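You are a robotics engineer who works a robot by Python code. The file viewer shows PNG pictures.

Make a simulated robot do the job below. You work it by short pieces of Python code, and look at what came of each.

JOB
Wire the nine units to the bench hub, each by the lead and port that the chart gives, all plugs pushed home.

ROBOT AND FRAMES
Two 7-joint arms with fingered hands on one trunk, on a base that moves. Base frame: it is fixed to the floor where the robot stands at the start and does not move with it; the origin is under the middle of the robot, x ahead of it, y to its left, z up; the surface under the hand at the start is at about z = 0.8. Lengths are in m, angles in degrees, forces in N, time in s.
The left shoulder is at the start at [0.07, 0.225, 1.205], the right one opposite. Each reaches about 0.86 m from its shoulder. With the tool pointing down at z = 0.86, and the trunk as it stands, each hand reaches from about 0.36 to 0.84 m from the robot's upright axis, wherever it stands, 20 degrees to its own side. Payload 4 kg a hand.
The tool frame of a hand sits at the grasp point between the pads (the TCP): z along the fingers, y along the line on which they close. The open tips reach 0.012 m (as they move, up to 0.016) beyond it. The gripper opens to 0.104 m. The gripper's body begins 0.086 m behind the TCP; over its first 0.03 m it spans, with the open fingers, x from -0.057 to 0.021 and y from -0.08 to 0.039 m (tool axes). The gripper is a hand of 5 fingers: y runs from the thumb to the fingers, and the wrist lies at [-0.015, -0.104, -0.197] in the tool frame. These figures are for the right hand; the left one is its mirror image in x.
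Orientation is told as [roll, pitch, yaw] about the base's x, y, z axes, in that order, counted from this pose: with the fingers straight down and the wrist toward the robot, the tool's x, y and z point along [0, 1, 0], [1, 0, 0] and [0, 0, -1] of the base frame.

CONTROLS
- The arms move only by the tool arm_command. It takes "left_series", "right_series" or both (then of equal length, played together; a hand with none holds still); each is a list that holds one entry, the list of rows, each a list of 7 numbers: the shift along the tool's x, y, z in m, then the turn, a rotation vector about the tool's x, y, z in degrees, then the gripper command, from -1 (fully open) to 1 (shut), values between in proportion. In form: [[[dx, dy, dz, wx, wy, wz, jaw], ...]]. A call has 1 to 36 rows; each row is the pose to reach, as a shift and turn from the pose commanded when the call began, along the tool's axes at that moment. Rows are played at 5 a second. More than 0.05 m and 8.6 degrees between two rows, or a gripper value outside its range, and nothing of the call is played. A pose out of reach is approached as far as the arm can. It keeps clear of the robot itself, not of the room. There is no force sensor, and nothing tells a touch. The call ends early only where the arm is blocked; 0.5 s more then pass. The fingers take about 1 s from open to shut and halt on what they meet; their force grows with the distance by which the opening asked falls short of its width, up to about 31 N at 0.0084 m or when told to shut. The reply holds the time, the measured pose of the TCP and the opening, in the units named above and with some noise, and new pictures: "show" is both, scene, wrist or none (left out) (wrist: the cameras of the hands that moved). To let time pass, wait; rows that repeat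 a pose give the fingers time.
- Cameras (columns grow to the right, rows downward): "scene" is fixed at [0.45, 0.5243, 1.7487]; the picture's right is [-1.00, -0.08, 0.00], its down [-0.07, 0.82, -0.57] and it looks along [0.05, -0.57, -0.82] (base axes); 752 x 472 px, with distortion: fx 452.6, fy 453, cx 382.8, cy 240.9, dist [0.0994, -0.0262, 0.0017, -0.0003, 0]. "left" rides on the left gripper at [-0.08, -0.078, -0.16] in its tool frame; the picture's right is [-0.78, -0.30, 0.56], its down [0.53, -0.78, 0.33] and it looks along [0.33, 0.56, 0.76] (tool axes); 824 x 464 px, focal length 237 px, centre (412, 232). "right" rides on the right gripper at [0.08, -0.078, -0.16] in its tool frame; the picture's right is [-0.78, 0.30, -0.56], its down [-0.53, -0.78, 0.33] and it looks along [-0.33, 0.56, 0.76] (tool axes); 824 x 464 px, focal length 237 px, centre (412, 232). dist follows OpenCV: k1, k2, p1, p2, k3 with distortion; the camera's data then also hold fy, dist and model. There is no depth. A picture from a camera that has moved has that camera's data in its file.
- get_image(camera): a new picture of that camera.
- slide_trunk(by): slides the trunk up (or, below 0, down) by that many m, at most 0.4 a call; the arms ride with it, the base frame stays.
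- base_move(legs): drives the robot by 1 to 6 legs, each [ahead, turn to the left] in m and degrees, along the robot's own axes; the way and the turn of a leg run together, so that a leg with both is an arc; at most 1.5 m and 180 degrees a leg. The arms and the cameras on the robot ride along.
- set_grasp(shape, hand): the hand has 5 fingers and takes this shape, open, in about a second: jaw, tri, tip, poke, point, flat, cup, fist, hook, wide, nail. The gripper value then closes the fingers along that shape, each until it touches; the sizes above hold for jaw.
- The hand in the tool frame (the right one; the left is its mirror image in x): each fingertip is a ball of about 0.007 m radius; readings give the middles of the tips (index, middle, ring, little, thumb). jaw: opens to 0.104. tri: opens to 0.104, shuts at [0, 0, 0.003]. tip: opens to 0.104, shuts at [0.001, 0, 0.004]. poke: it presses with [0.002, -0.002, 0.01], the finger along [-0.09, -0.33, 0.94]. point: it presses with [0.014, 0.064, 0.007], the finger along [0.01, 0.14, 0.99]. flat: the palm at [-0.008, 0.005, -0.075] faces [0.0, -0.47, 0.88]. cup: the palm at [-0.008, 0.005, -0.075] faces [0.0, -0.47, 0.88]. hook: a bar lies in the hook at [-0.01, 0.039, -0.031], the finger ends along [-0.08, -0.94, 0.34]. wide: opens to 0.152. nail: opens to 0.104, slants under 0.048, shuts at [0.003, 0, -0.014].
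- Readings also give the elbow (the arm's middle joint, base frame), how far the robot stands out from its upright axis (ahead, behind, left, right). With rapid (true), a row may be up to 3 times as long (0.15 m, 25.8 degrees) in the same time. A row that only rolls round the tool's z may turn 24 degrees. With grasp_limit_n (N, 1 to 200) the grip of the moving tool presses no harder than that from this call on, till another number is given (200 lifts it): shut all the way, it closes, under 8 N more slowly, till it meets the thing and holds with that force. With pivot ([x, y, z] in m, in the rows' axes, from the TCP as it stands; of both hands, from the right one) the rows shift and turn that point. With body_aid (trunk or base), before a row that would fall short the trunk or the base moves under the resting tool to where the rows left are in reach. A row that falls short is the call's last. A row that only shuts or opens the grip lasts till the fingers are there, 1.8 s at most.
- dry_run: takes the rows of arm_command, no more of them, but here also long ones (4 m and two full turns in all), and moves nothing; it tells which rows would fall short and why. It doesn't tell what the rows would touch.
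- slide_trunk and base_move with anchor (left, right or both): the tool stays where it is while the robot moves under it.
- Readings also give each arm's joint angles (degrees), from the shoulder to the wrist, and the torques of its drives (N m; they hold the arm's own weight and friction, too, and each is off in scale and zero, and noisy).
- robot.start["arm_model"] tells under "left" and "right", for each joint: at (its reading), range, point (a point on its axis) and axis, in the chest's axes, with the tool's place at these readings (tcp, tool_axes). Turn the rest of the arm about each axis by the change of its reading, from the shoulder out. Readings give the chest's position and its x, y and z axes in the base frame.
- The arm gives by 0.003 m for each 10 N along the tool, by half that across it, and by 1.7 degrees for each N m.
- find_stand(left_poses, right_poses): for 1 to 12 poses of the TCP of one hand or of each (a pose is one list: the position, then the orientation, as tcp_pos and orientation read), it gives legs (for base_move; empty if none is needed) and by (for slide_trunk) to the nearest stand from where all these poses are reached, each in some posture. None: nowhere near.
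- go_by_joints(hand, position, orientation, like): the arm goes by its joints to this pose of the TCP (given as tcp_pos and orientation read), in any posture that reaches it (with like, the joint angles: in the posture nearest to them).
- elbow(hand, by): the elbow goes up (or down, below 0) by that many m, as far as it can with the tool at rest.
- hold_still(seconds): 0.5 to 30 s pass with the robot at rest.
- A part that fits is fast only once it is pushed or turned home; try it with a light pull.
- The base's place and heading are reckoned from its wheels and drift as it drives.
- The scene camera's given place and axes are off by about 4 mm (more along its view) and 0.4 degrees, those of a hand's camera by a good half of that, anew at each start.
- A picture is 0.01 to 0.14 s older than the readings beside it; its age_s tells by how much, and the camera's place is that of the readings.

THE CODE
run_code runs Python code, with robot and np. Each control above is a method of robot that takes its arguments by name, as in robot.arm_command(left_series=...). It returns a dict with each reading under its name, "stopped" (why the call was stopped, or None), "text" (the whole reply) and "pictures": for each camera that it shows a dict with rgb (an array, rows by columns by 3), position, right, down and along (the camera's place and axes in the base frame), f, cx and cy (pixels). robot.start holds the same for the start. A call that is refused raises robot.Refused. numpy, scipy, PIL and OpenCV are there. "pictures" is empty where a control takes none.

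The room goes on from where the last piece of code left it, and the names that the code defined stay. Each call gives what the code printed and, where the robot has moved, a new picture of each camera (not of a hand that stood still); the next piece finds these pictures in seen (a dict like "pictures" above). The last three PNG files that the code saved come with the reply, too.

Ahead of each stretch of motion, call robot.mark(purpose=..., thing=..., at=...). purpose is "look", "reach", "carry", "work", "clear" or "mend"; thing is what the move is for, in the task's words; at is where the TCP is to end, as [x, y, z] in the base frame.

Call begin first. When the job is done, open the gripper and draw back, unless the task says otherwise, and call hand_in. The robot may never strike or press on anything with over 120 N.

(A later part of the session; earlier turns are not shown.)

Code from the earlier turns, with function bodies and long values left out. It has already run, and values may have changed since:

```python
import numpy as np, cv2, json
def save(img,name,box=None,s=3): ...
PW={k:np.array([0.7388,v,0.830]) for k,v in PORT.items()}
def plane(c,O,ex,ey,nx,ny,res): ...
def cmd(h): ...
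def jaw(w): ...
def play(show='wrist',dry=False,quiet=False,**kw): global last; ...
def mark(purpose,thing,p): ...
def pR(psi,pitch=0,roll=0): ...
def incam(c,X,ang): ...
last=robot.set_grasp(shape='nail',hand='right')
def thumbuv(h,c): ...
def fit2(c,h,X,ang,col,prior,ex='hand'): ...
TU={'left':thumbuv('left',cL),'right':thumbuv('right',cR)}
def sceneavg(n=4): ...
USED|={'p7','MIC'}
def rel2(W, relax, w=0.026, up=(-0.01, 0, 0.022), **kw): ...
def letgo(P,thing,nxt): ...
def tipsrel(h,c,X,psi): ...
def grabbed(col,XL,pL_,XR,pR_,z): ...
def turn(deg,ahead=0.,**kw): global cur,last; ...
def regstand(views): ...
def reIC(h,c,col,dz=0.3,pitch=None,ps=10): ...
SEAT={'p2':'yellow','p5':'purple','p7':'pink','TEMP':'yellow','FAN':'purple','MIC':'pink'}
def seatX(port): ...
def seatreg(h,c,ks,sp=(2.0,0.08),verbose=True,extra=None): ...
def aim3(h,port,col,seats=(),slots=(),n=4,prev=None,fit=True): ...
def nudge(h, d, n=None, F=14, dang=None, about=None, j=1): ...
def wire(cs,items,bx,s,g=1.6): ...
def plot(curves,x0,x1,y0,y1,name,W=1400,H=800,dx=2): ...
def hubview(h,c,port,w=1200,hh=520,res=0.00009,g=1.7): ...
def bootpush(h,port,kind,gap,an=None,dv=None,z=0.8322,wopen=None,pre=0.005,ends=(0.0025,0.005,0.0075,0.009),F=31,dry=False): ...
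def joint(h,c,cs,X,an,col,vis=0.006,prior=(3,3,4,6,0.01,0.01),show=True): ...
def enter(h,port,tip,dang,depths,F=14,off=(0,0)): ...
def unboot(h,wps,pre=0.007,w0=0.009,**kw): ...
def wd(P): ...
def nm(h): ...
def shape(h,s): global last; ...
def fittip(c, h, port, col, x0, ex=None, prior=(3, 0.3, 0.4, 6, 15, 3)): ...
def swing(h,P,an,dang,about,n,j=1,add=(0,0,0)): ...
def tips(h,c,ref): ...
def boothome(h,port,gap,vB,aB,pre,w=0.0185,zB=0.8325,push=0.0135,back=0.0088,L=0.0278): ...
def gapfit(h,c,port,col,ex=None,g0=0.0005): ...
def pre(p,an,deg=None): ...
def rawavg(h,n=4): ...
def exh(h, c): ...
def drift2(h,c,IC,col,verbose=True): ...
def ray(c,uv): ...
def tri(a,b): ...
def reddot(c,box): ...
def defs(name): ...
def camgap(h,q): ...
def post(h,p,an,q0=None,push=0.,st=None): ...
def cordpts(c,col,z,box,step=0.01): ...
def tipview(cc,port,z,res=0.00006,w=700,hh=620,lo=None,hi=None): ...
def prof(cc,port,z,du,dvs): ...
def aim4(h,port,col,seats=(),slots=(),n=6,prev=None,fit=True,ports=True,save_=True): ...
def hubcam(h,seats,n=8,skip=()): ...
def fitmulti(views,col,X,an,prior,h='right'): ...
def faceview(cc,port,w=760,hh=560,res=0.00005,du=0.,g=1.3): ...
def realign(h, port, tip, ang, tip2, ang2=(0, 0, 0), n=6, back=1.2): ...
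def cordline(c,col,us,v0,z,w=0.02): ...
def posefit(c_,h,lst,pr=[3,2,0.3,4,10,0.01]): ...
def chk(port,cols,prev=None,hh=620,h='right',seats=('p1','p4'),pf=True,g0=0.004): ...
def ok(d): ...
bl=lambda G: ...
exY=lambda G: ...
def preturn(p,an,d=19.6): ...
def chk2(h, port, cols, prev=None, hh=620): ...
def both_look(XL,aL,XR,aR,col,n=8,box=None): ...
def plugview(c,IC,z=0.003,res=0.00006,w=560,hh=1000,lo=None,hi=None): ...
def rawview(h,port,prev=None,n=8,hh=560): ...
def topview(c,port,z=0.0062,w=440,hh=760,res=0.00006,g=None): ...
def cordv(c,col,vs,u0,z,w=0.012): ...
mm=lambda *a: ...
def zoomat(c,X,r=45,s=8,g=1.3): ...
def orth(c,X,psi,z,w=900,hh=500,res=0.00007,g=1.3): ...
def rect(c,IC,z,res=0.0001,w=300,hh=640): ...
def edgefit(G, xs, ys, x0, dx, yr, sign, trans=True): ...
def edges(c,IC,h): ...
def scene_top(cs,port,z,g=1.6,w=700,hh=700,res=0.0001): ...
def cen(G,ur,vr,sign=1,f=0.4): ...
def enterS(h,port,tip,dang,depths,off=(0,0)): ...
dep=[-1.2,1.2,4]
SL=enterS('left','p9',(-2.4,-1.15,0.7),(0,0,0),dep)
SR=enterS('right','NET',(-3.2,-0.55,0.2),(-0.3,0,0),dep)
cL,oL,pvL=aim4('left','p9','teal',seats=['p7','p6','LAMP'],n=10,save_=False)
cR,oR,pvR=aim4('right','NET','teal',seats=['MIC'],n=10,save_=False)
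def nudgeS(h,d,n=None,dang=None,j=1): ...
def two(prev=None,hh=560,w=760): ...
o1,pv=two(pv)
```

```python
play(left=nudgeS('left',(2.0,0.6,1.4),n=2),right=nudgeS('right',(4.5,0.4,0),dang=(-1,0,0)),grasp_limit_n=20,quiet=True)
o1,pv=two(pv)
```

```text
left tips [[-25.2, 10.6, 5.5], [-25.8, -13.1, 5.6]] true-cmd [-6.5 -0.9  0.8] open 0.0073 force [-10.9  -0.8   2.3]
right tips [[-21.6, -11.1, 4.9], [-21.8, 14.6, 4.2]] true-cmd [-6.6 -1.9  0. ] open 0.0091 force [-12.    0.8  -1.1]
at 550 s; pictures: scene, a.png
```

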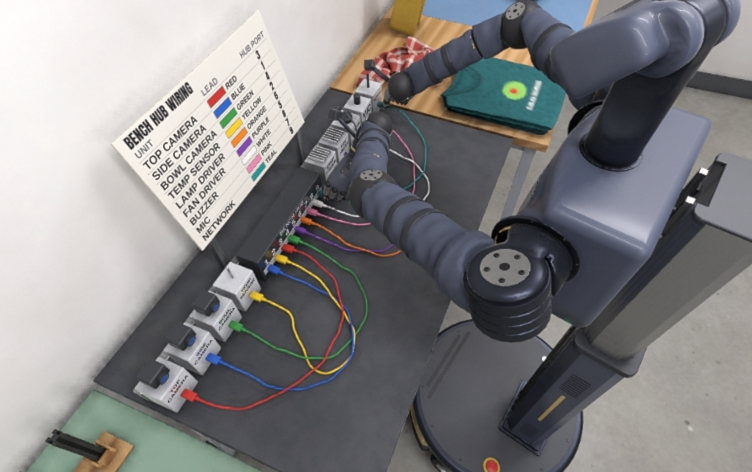

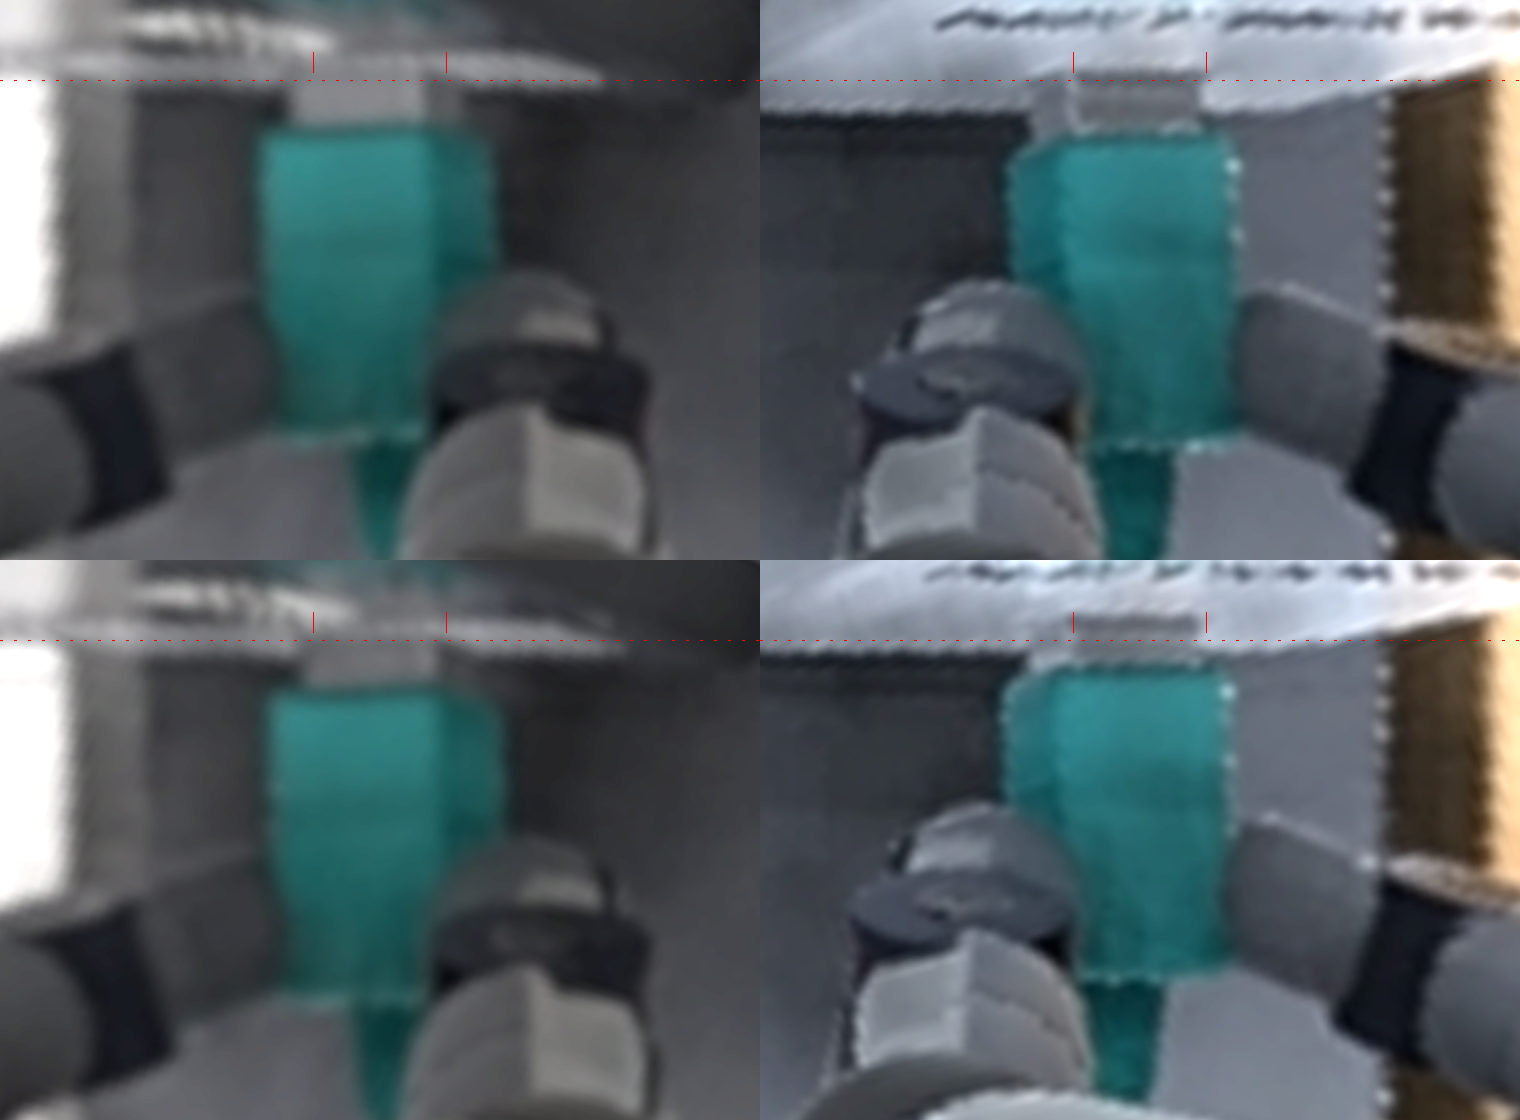

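```python
play(left=nudgeS('left',(3.5,0.3,0.4),n=3,dang=(0.7,0,0)),right=nudgeS('right',(3.5,0.0,0.0),n=3,dang=(-0.7,0,0)),grasp_limit_n=25,quiet=True)
o1,pv=two(pv)
```

```text
left tips [[-24.0, 9.9, 6.6], [-24.5, -13.6, 6.3]] true-cmd [-8.7 -2.   1.4] open 0.0065 force [-15.5  -0.7   3.3]
right tips [[-21.9, -11.9, 5.2], [-23.0, 13.0, 5.0]] true-cmd [-10.3  -2.6   0.2] open 0.0087 force [-15.4   0.9  -2.3]
at 551 s; pictures: scene, a.png
```

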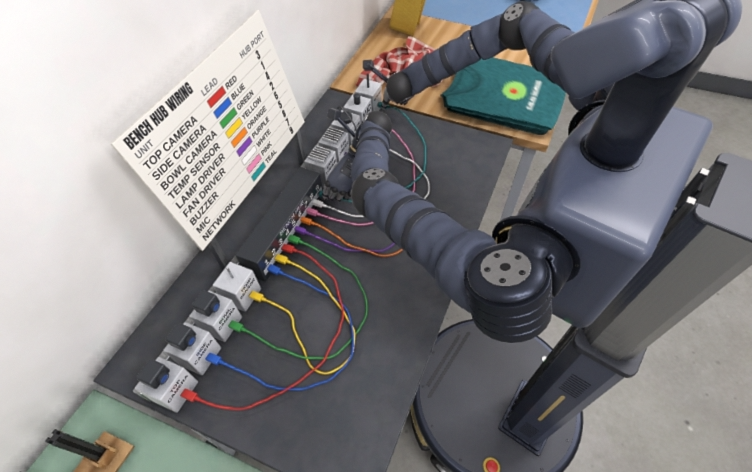

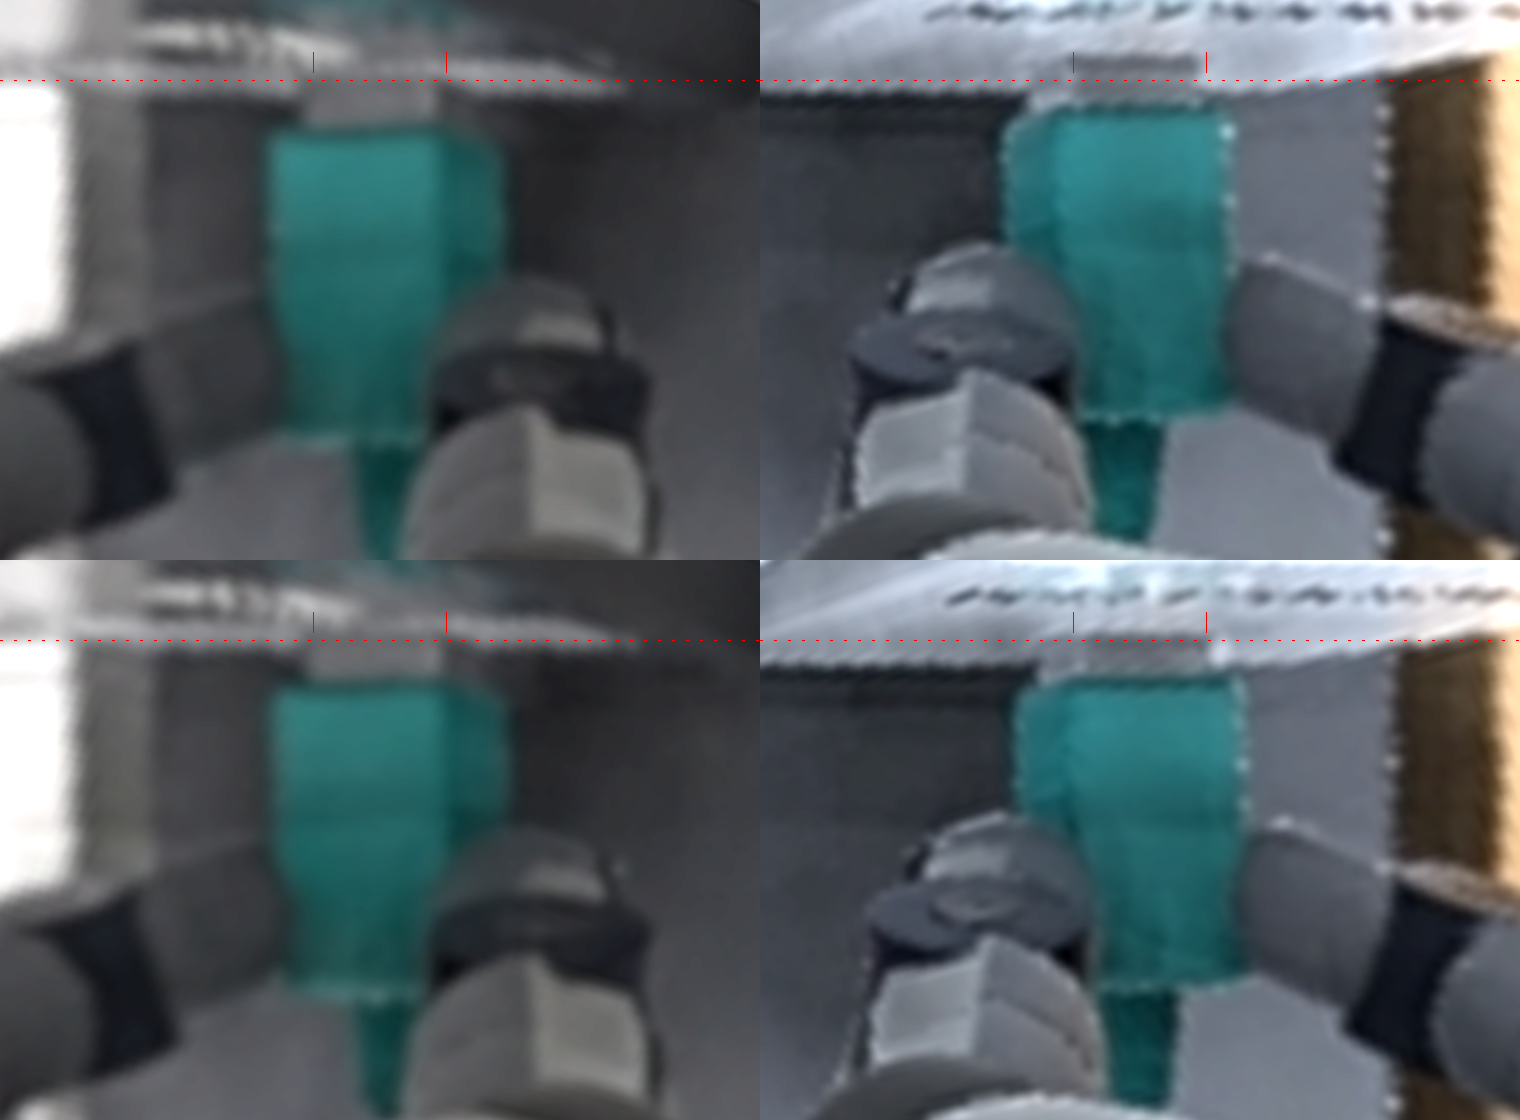

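```python
def socketfit(h,port,gap,seats=None,show=True):
    c_=rawavg(h,14); TU[h]=thumbuv(h,c_)
    if seats: c_=seatreg(h,c_,seats,sp=(1.5,0.06),verbose=False)
    X0=PW[port]-[gap+0.0135,0,0]; e_=exh(h,c_)
    for pr in([4,4,0.01,6,0.01,0.01],[4,4,0.01,6,8,0.01],[4,4,0.01,6,8,5]):
        X_,an_,sd,rms=fit2(c_,h,X0,(0,0,0),'teal',pr,ex=e_); print(h,np.round((X_-PW[port])*1e3,1),np.round(an_,1),round(rms,3))
        if pr[4]<1: X1=X_
    IC=incam(c_,X1,(0,0,0)); im,xs,ys=rect(c_,IC,0.0055); T=(im[...,1]+im[...,2])/2-im[...,0]; s=1 if h=='left' else -1
    o=dict(front=edgefit(T,xs,ys,13.5,2.0,(-5.5,6) if s>0 else (-6,5.5),1),far=edgefit(T,xs,ys,7.7*s,2.5,(1,11.5),s,False),near=edgefit(im[...,1],xs,ys,-7.2*s,2.0,(3,11.5),-s,False),bot=edgefit(T,xs,ys,-12*s,2.0,(2,10),-s,False))
    print('   ',{k:(float(v[0]),float(v[1])) for k,v in o.items()}); tips(h,c_,PW[port])
    return c_,plugview(c_,IC,z=0.0055,w=620,hh=900,res=0.00006)
cL,iL=socketfit('left','p9',0.006,['p7','p6','LAMP']); cR,iR=socketfit('right','NET',0.006,['MIC'])
save(np.hstack([iL,iR]),'a.png',s=1.2)
cs=sceneavg(16); save(np.hstack([scene_top(cs,'p9',0),scene_top(cs,'NET',0,g=1.1)]),'b.png',s=1)
```

```text
left [-19.6  -0.1   0. ] [ 1.7  0.  -0. ] 0.046
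left [-19.6  -0.1   0. ] [ 1.7 -0.  -0. ] 0.046
left [-19.6  -0.1   0. ] [ 1.6 -0.1 -1.1] 0.046
    {'front': (13.65, 1.9), 'far': (7.93, 1.8), 'near': (-6.65, 2.6), 'bot': (-12.31, -0.7)}
left tips [[-25.4, 10.4, 5.7], [-25.9, -13.0, 5.4]] true-cmd [-10.1  -1.4   0.5] open 0.0065 force [-15.5  -0.7   3.3]
right [-18.6  -1.6  -0. ] [ 0.5 -0.  -0. ] 0.09
right [-18.6  -1.6  -0. ] [ 0.1 -1.  -0. ] 0.089
right [-18.6  -1.6  -0. ] [ 0.1 -0.9 -0.7] 0.089
    {'front': (13.83, 0.6), 'far': (-7.55, 1.1), 'near': (7.34, 2.0), 'bot': (12.27, 3.2)}
right tips [[-22.7, -13.5, 5.3], [-23.8, 11.4, 5.1]] true-cmd [-11.1  -4.2   0.3] open 0.0087 force [-15.4   0.9  -2.3]
at 551 s; pictures: a.png, b.png
```

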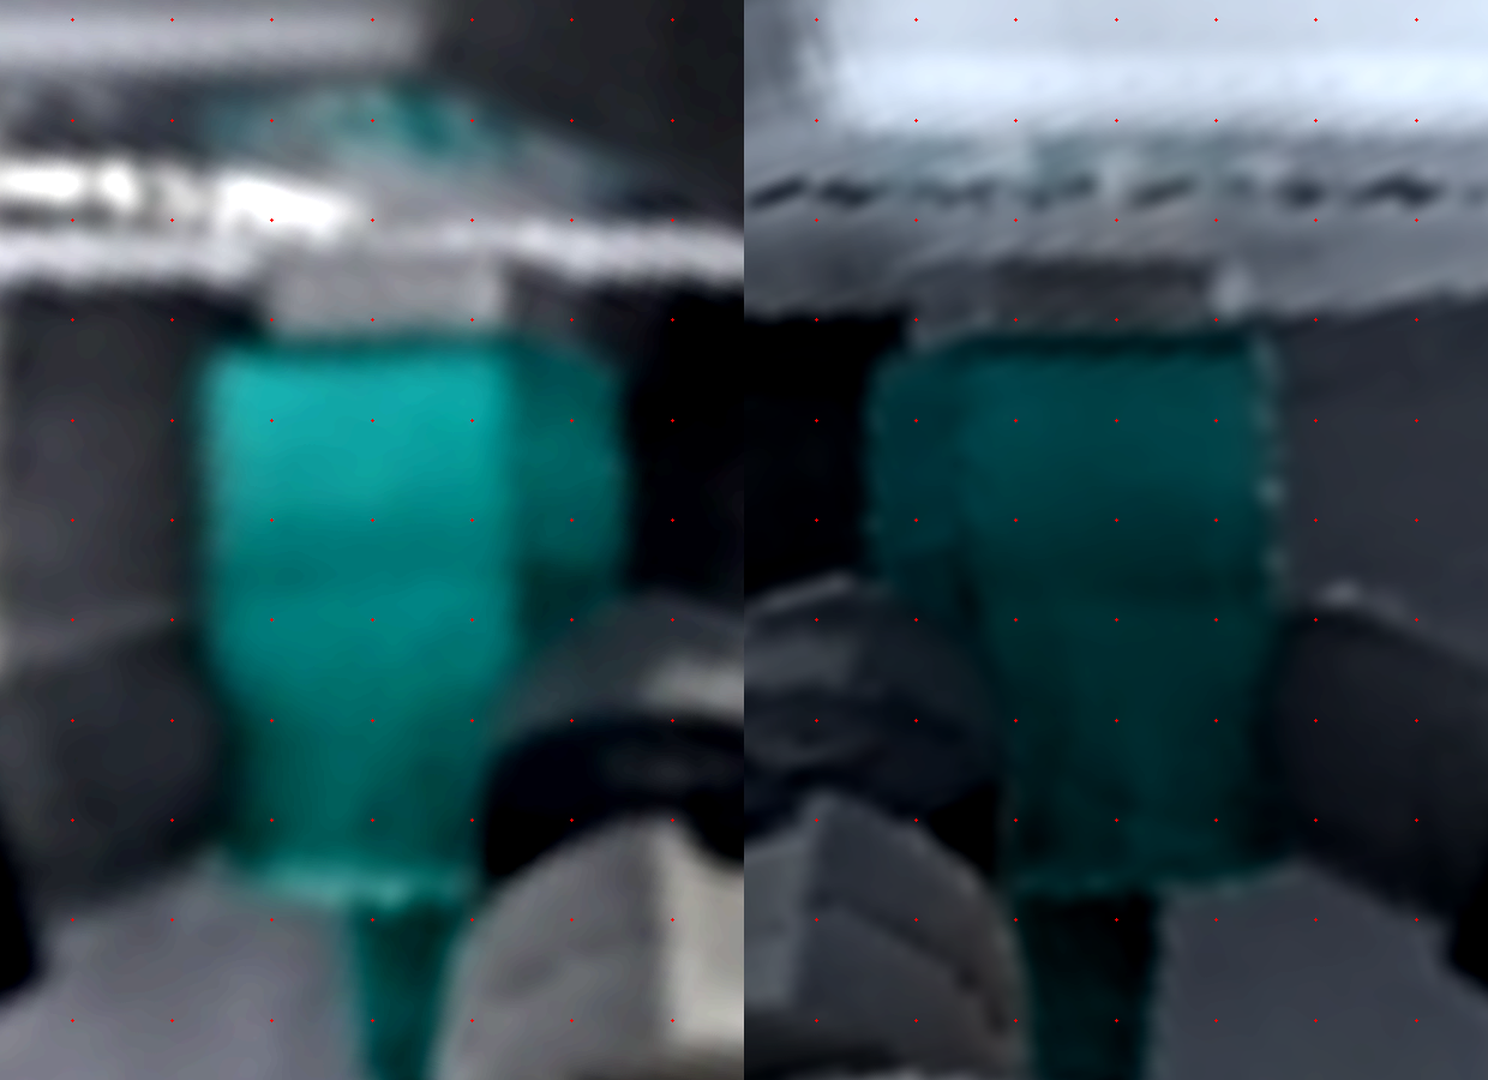

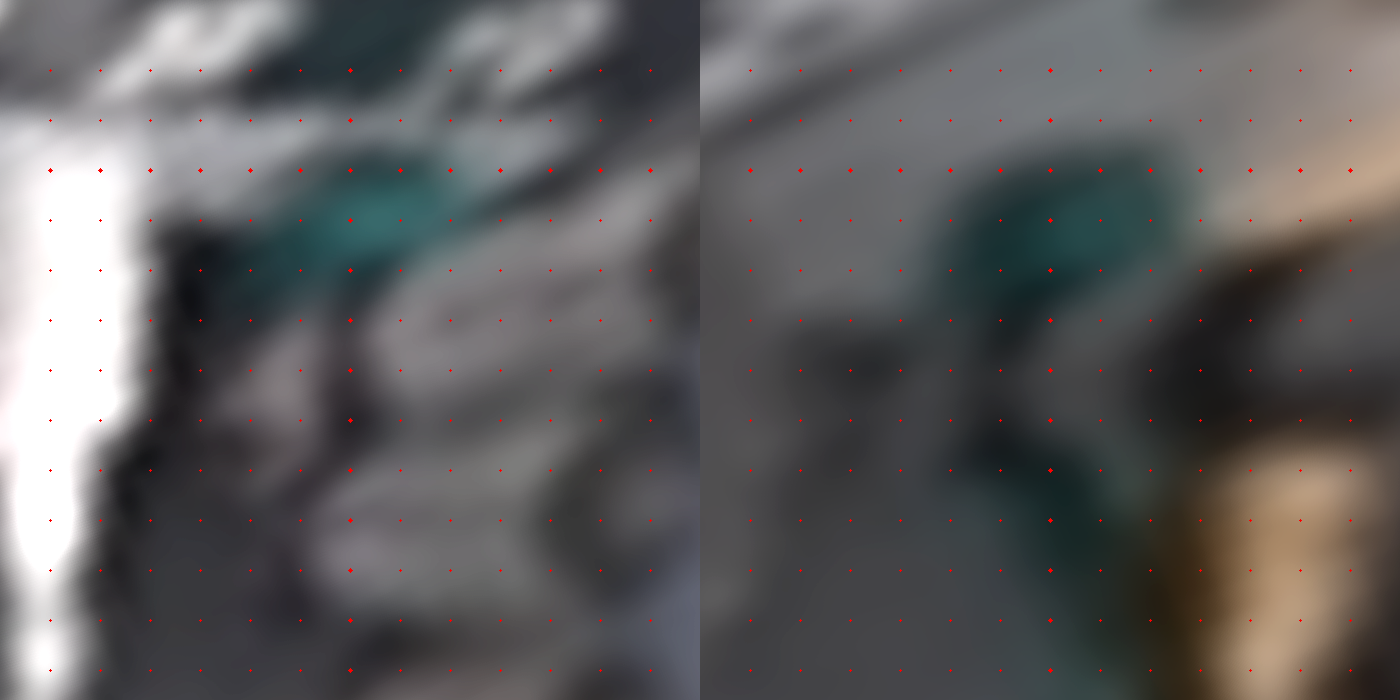

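```python
play(left=nudgeS('left',(0.6,0.9,-1.8),n=3),right=nudgeS('right',(0.6,0.5,-2.0),n=3),grasp_limit_n=25,quiet=True)
o1,pv=two(pv)
```

```text
left tips [[-20.7, 12.3, 5.7], [-21.2, -11.1, 5.4]] true-cmd [-6.  -0.5  2.3] open 0.0065 force [-12.   -1.    4.6]
right tips [[-17.4, -11.6, 5.2], [-18.3, 12.3, 4.4]] true-cmd [-6.3 -2.8  2.2] open 0.0086 force [-12.3  -0.2  -1.5]
at 552 s; pictures: scene, right, left, a.png
```

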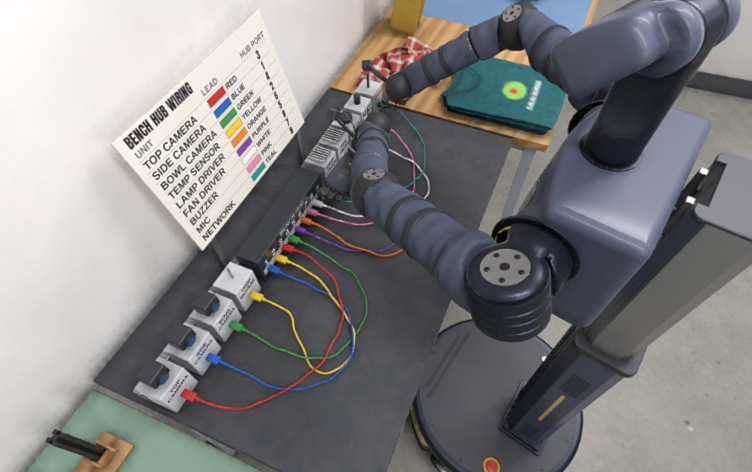

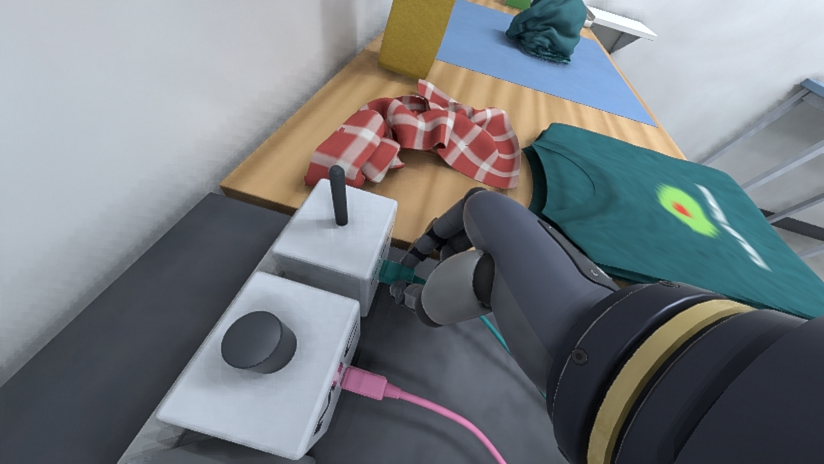

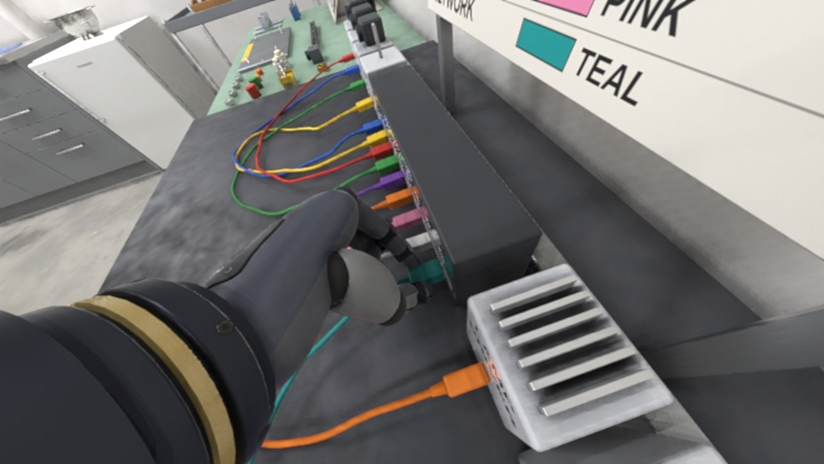

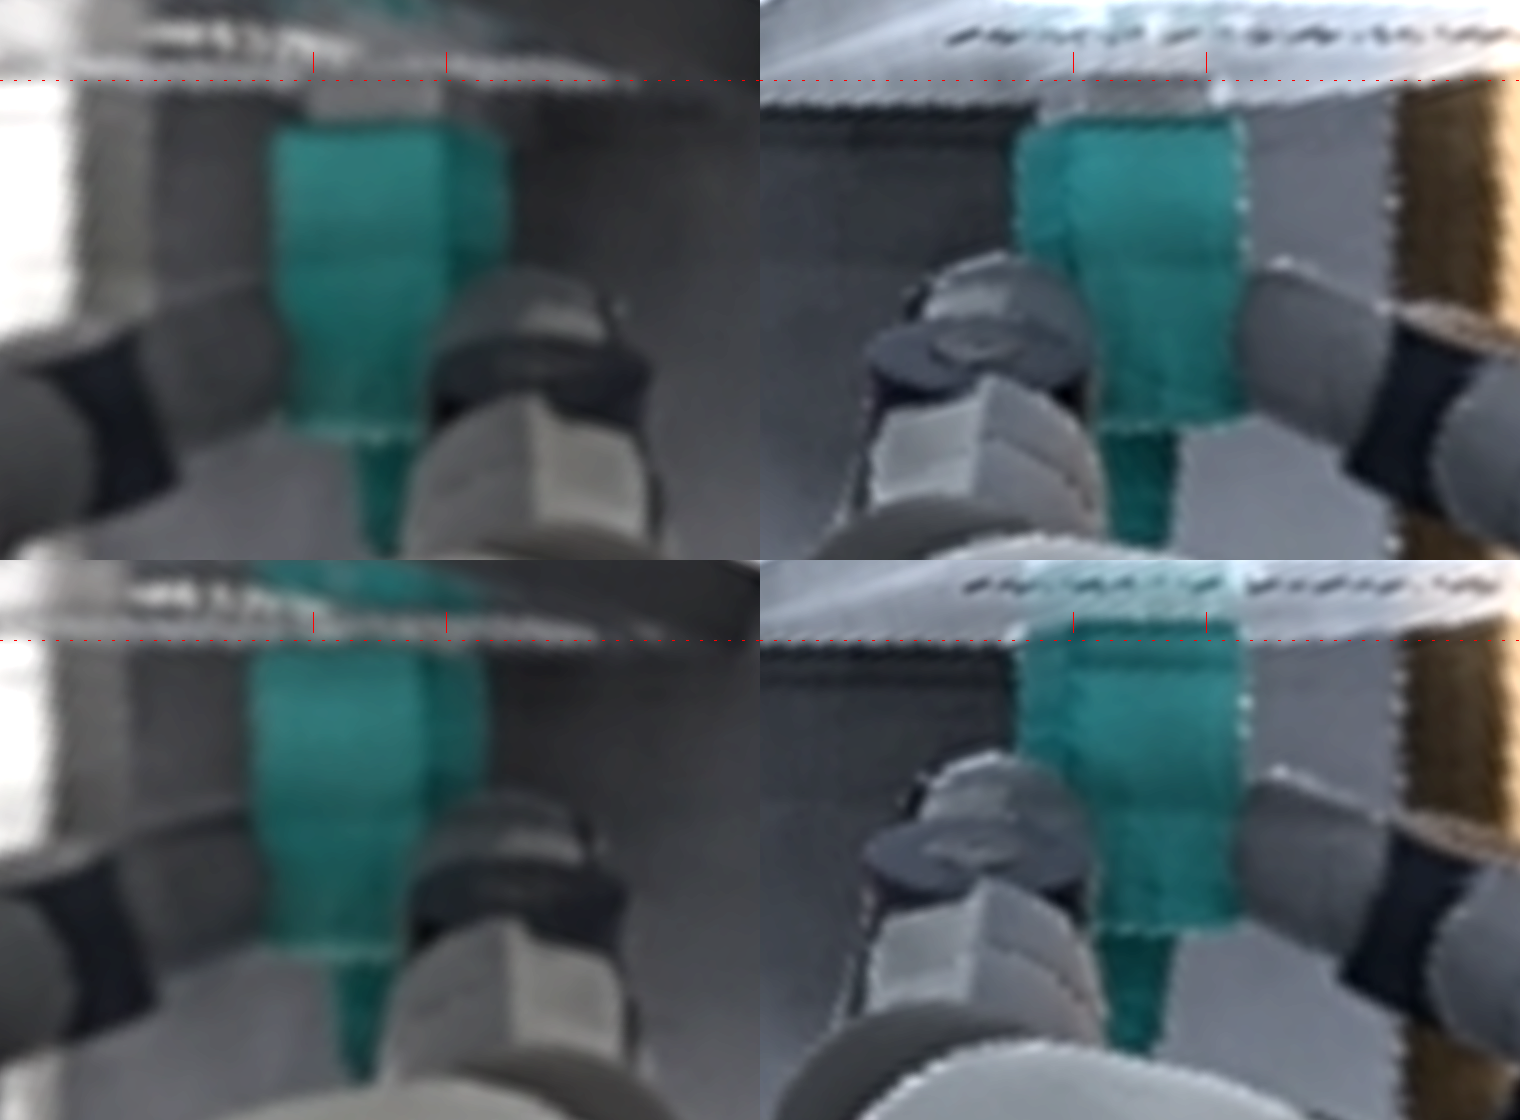

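```python
play(left=nudgeS('left',(3.5,0.2,-0.2),n=3),right=nudgeS('right',(2.5,0.2,-0.2),n=3),grasp_limit_n=25,quiet=True)
o1,pv=two(pv)
cL,iL=socketfit('left','p9',0.001,['p7','p6','LAMP']); cR,iR=socketfit('right','NET',0.001,['MIC'])
save(np.hstack([topview(cL,'p7'),topview(cL,'p8'),topview(cL,'p9',z=0.0055)]),'b.png',s=1)
```

```text
left tips [[-20.1, 12.1, 4.5], [-20.6, -11.3, 4.1]] true-cmd [-8.8 -0.9  1.3] open 0.0065 force [-15.2  -0.9   4.9]
right tips [[-17.2, -11.7, 4.8], [-18.1, 12.2, 4.0]] true-cmd [-8.7 -3.1  2. ] open 0.0086 force [-14.4   0.7  -1.2]
left [-14.1  -0.5  -0. ] [ 4.2 -0.   0. ] 0.169
left [-12.3   0.2  -0. ] [ 20.2 -36.1   0. ] 0.216
left [-12.3   0.2  -0. ] [ 20.9 -36.9   4. ] 0.218
    {'front': (12.44, -1.0), 'far': (8.31, 3.0), 'near': (-6.27, 3.6), 'bot': (-11.78, -0.6)}
left tips [[-20.7, 11.4, 4.0], [-21.2, -12.1, 3.6]] true-cmd [-9.5 -1.6  0.8] open 0.0065 force [-15.2  -0.9   4.9]
right [-14.1  -1.4  -0. ] [-0.5 -0.  -0. ] 0.136
right [-14.2  -1.4  -0. ] [-1.8 -2.4 -0. ] 0.137
right [-14.2  -1.4   0. ] [-1.4 -1.6 -1.9] 0.137
    {'front': (12.96, 0.9), 'far': (-7.65, -1.1), 'near': (6.87, -8.9), 'bot': (12.34, 1.7)}
right tips [[-19.7, -13.0, 4.9], [-20.6, 10.9, 4.2]] true-cmd [-11.1  -4.4   2.2] open 0.0086 force [-14.4   0.7  -1.2]
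at 553 s; pictures: scene, a.png, b.png
```

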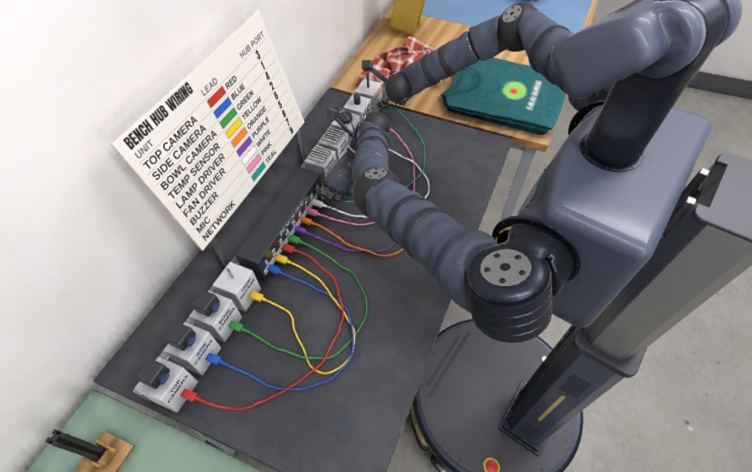

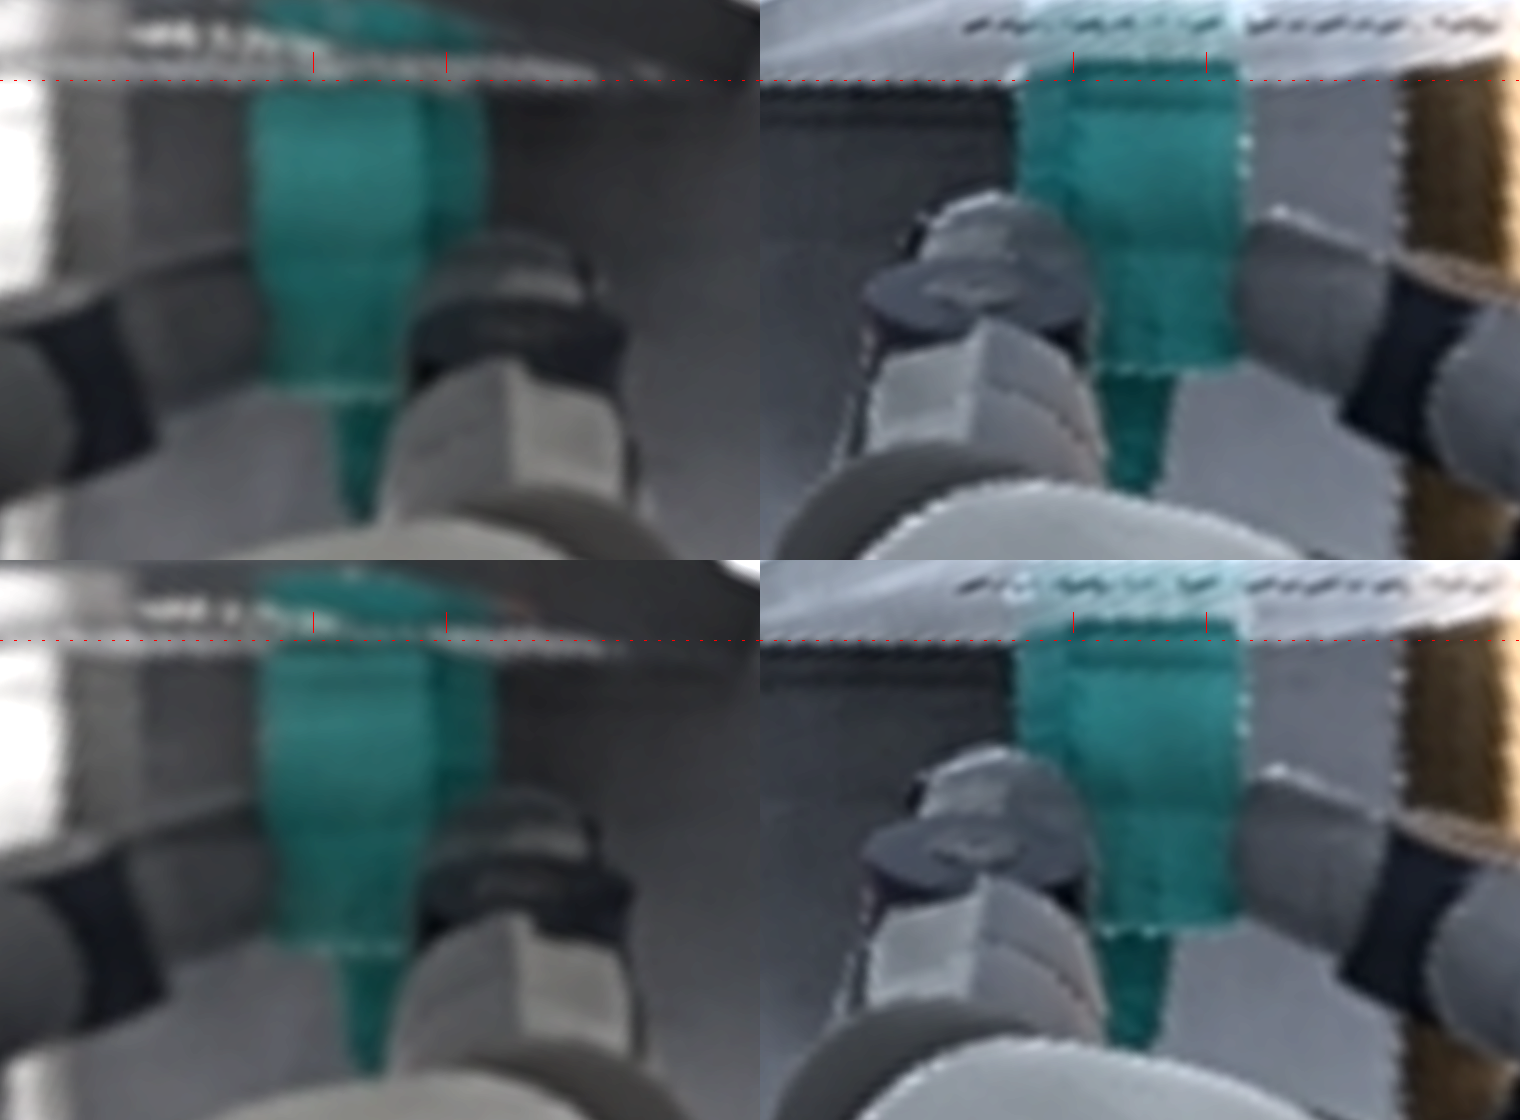

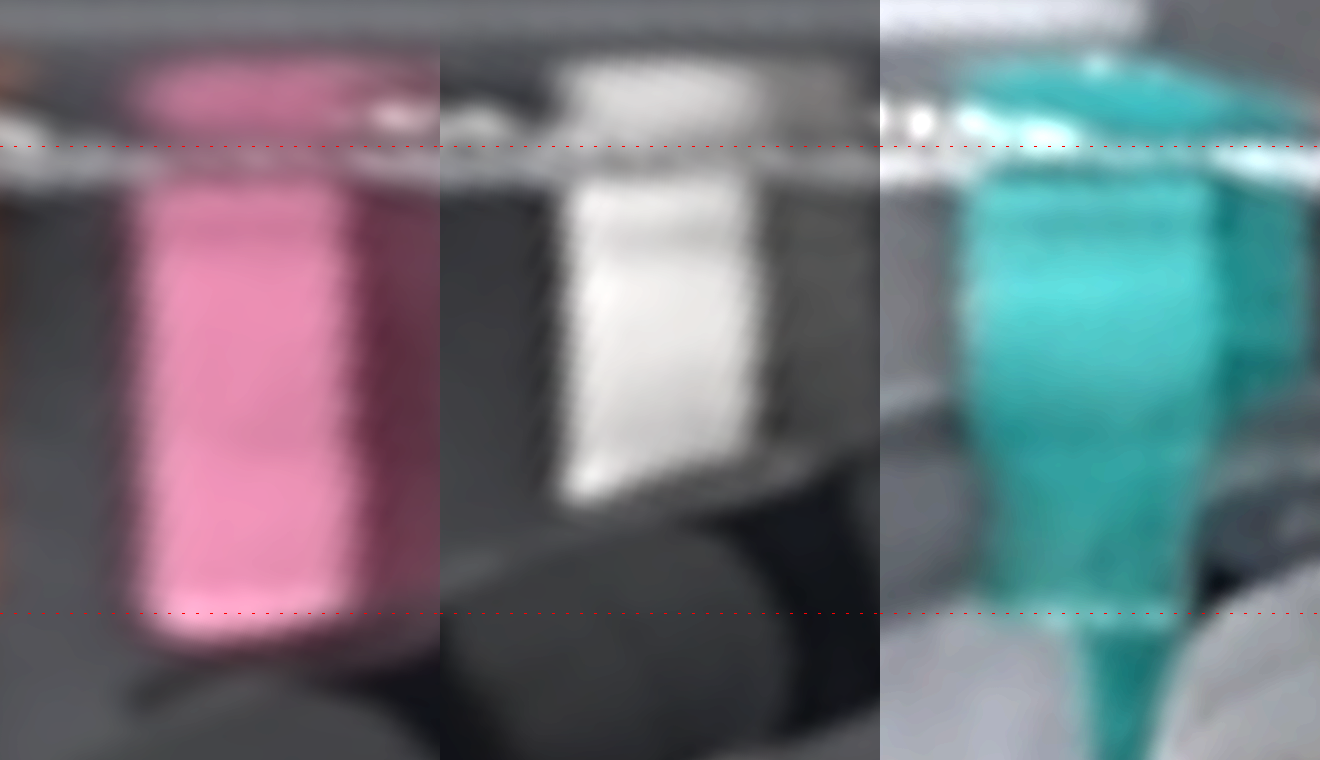

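```python
tvA=topview(cL,'p9',z=0.0055)
play(left=nudgeS('left',(1.3,0.9,0.0),n=2),grasp_limit_n=25,quiet=True)
o1,pv=two(pv)
cL=seatreg('left',o1['left'],['p7','p6','LAMP'],sp=(1.5,0.06),verbose=False)
save(np.hstack([topview(cL,'p7'),topview(cL,'p9',z=0.0055),tvA]),'b.png',s=1)
```

```text
left tips [[-20.2, 12.2, 4.3], [-20.7, -11.2, 4.0]] true-cmd [-10.3  -1.7   1.1] open 0.0065 force [-15.5  -2.2   4.7]
right tips [[-17.3, -11.7, 4.8], [-18.2, 12.2, 4.0]] true-cmd [-8.7 -3.1  2. ] open 0.0086 force [-13.5   0.4  -2. ]
at 553 s; pictures: scene, a.png, b.png
```

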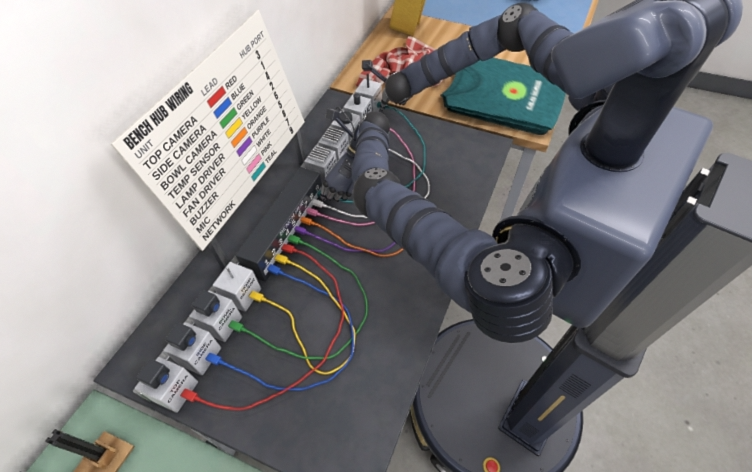

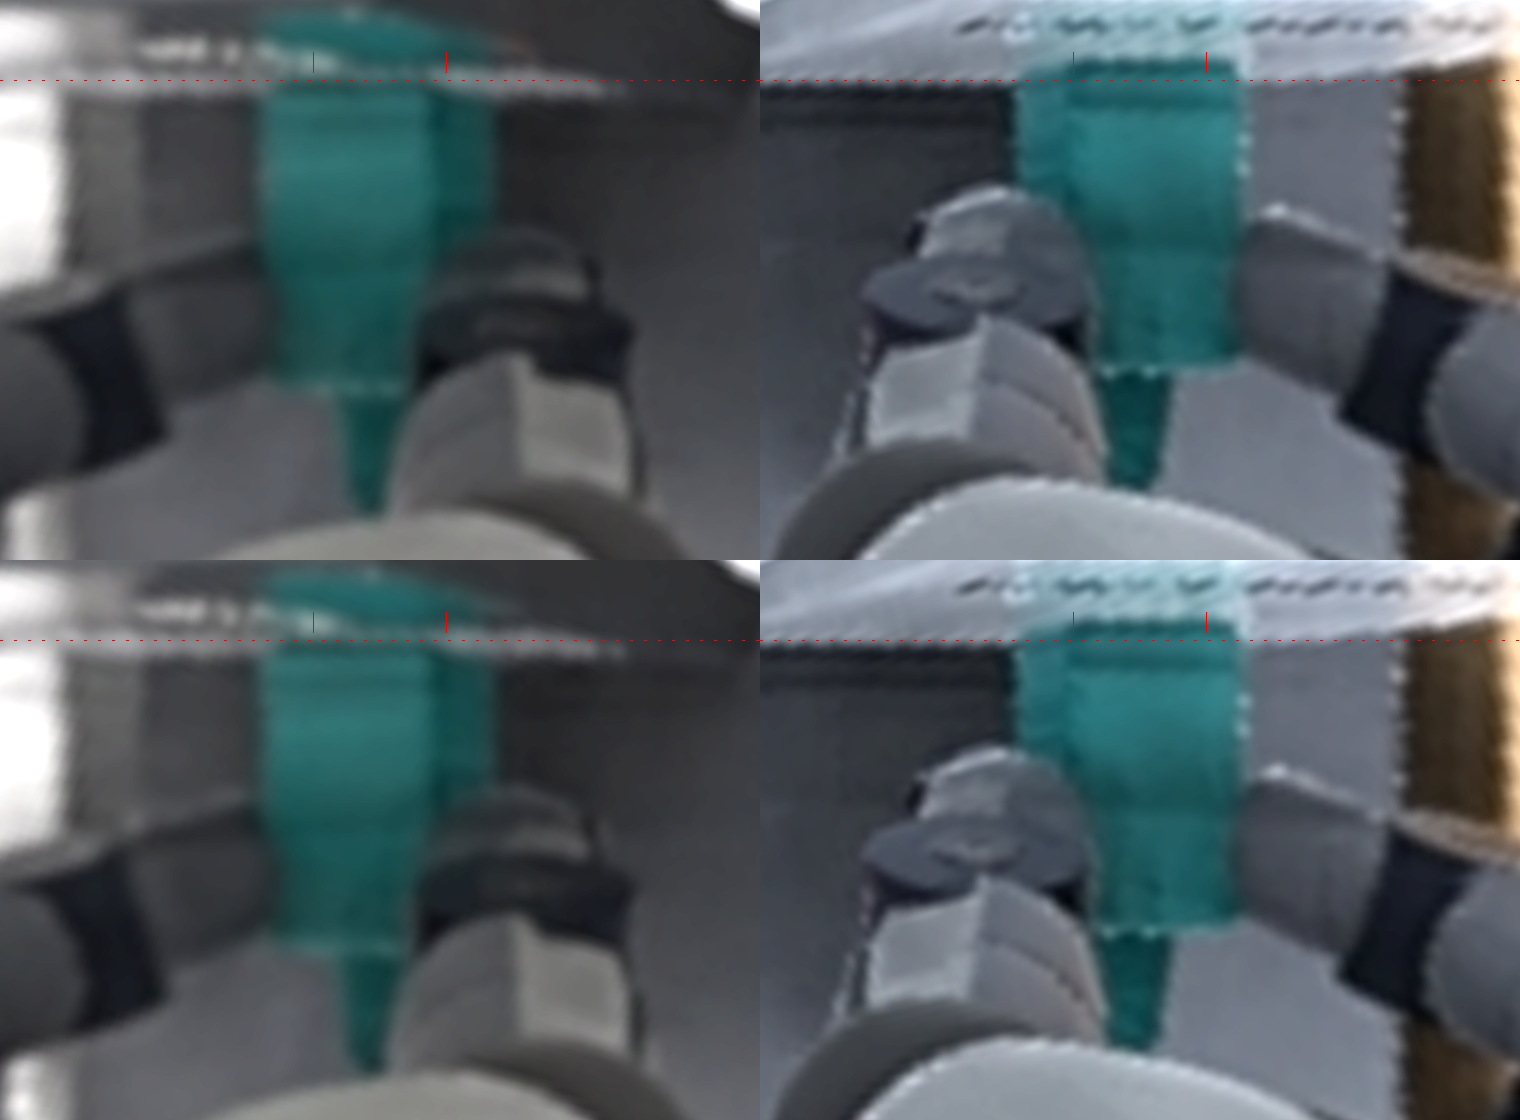

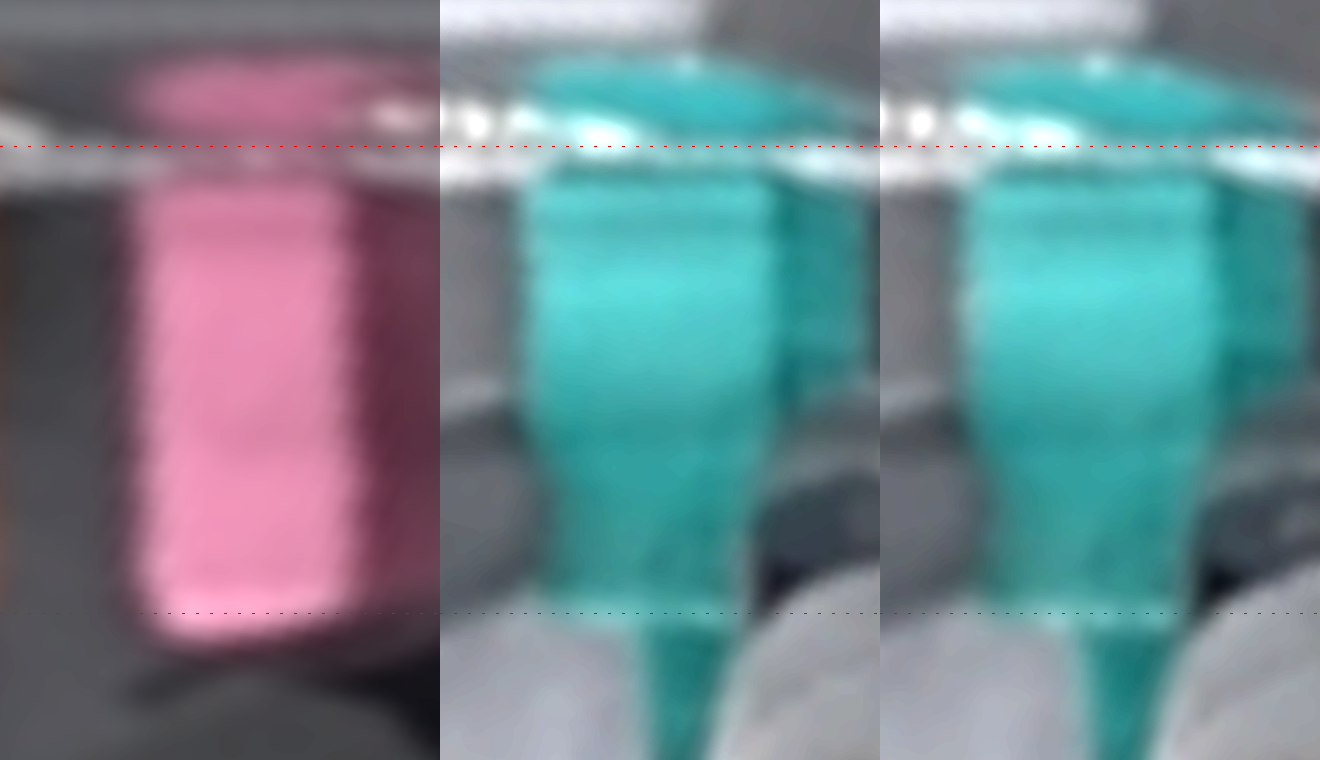

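```python
USED.add('p9'); USED.add('NET'); SEAT['p9']='teal'; SEAT['NET']='teal'
pl,Rl=cmd('left'); pr_,Rr=cmd('right'); joL=jaw(0.020); joR=jaw(0.022)
mark('clear','teal lead, both plugs',pl+mm(-20,-2,32))
SL=[(pl+mm(-4.5,-0.7,0.3),Rl,1),(pl+mm(-8.7,-1.4,0.8),Rl,1),(pl+mm(-8.7,-1.4,0.8),Rl,joL),(pl+mm(-9.2,-1.8,6),Rl,joL),(pl+mm(-12,-2,18),Rl,joL),(pl+mm(-20,-2,32),Rl,joL)]
SR=[(pr_+mm(-3.8,-0.5,0.6),Rr,1),(pr_+mm(-7.3,-1.0,1.3),Rr,1),(pr_+mm(-7.3,-1.0,1.3),Rr,joR),(pr_+mm(-7.8,-1.0,6.5),Rr,joR),(pr_+mm(-11,-1,18),Rr,joR),(pr_+mm(-19,-1,32),Rr,joR)]
d=play(left=SL,right=SR,dry=True)
if ok(d):
    play(left=SL,right=SR,grasp_limit_n=25)
    cL=rawavg('left',14); cR=rawavg('right',14); TU['left']=thumbuv('left',cL); TU['right']=thumbuv('right',cR)
    def rowview(c,v0,v1,z=0.0055,res=0.00012,g=None,u0=-0.040,u1=0.012):
        w=int(abs(v1-v0)/res); hh=int((u1-u0)/res); U=PW['p5'][0]
        im=plane(c,[U+(u0+u1)/2,(v0+v1)/2,0.8312+z],[0,-1,0],[-1,0,0],w,hh,res).astype(float); im=np.clip(im*(g or 235/np.percentile(im,97)),0,255).astype(np.uint8).copy()
        for du in(0,-0.028):
            y=int((u1-du)/res)
            for x in range(0,w,14): im[y,x:x+3]=(255,0,0)
        return im
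    save(np.vstack([rowview(cL,0.065,-0.115),rowview(cR,-0.255,-0.435)]),'a.png',s=1)
```

```text
6 rows: every row is in reach
left fingertips at the last pose, as now bent (base frame): [[0.672, -0.226, 0.866], [0.634, -0.231, 0.919], [0.616, -0.227, 0.917], [0.603, -0.225, 0.917], [0.663, -0.248, 0.866]]
right fingertips at the last pose, as now bent (base frame): [[0.543, -0.619, 0.866], [0.516, -0.591, 0.918], [0.5, -0.582, 0.916], [0.488, -0.577, 0.916], [0.551, -0.596, 0.866]]
left t 556.0 stop None pos [ 0.7063 -0.0129  0.8696] ang [ 1.2 25.1  2.6] err mm [0.8 0.2 0.7] deg [0.3 0.2 0. ] open 0.0176
   q [75.7, -12.2, -101.0, 49.2, -126.4, 109.6, -7.1] tq [18.18, -1.99, 5.99, 2.12, -0.64, 0.84, -0.1] idx [ 0.  17.9  5.3] thumb [ -0.5 -17.9   2.7] chest z 1.2018
right t 556.0 stop None pos [ 0.7083 -0.4033  0.8687] ang [-3.2 26.1 -1.8] err mm [-0.3 -0.   0.2] deg [ 0.  -0.2  0.1] open 0.0217
   q [91.0, 39.0, -123.2, 77.4, -132.1, 67.3, -29.6] tq [16.43, -0.72, 8.44, -1.17, -0.96, 0.23, -0.07] idx [-0.3 19.6  4.1] thumb [ -0.2 -18.6   2.9] chest z 1.2018
at 556 s; pictures: scene, right, left, a.png
```

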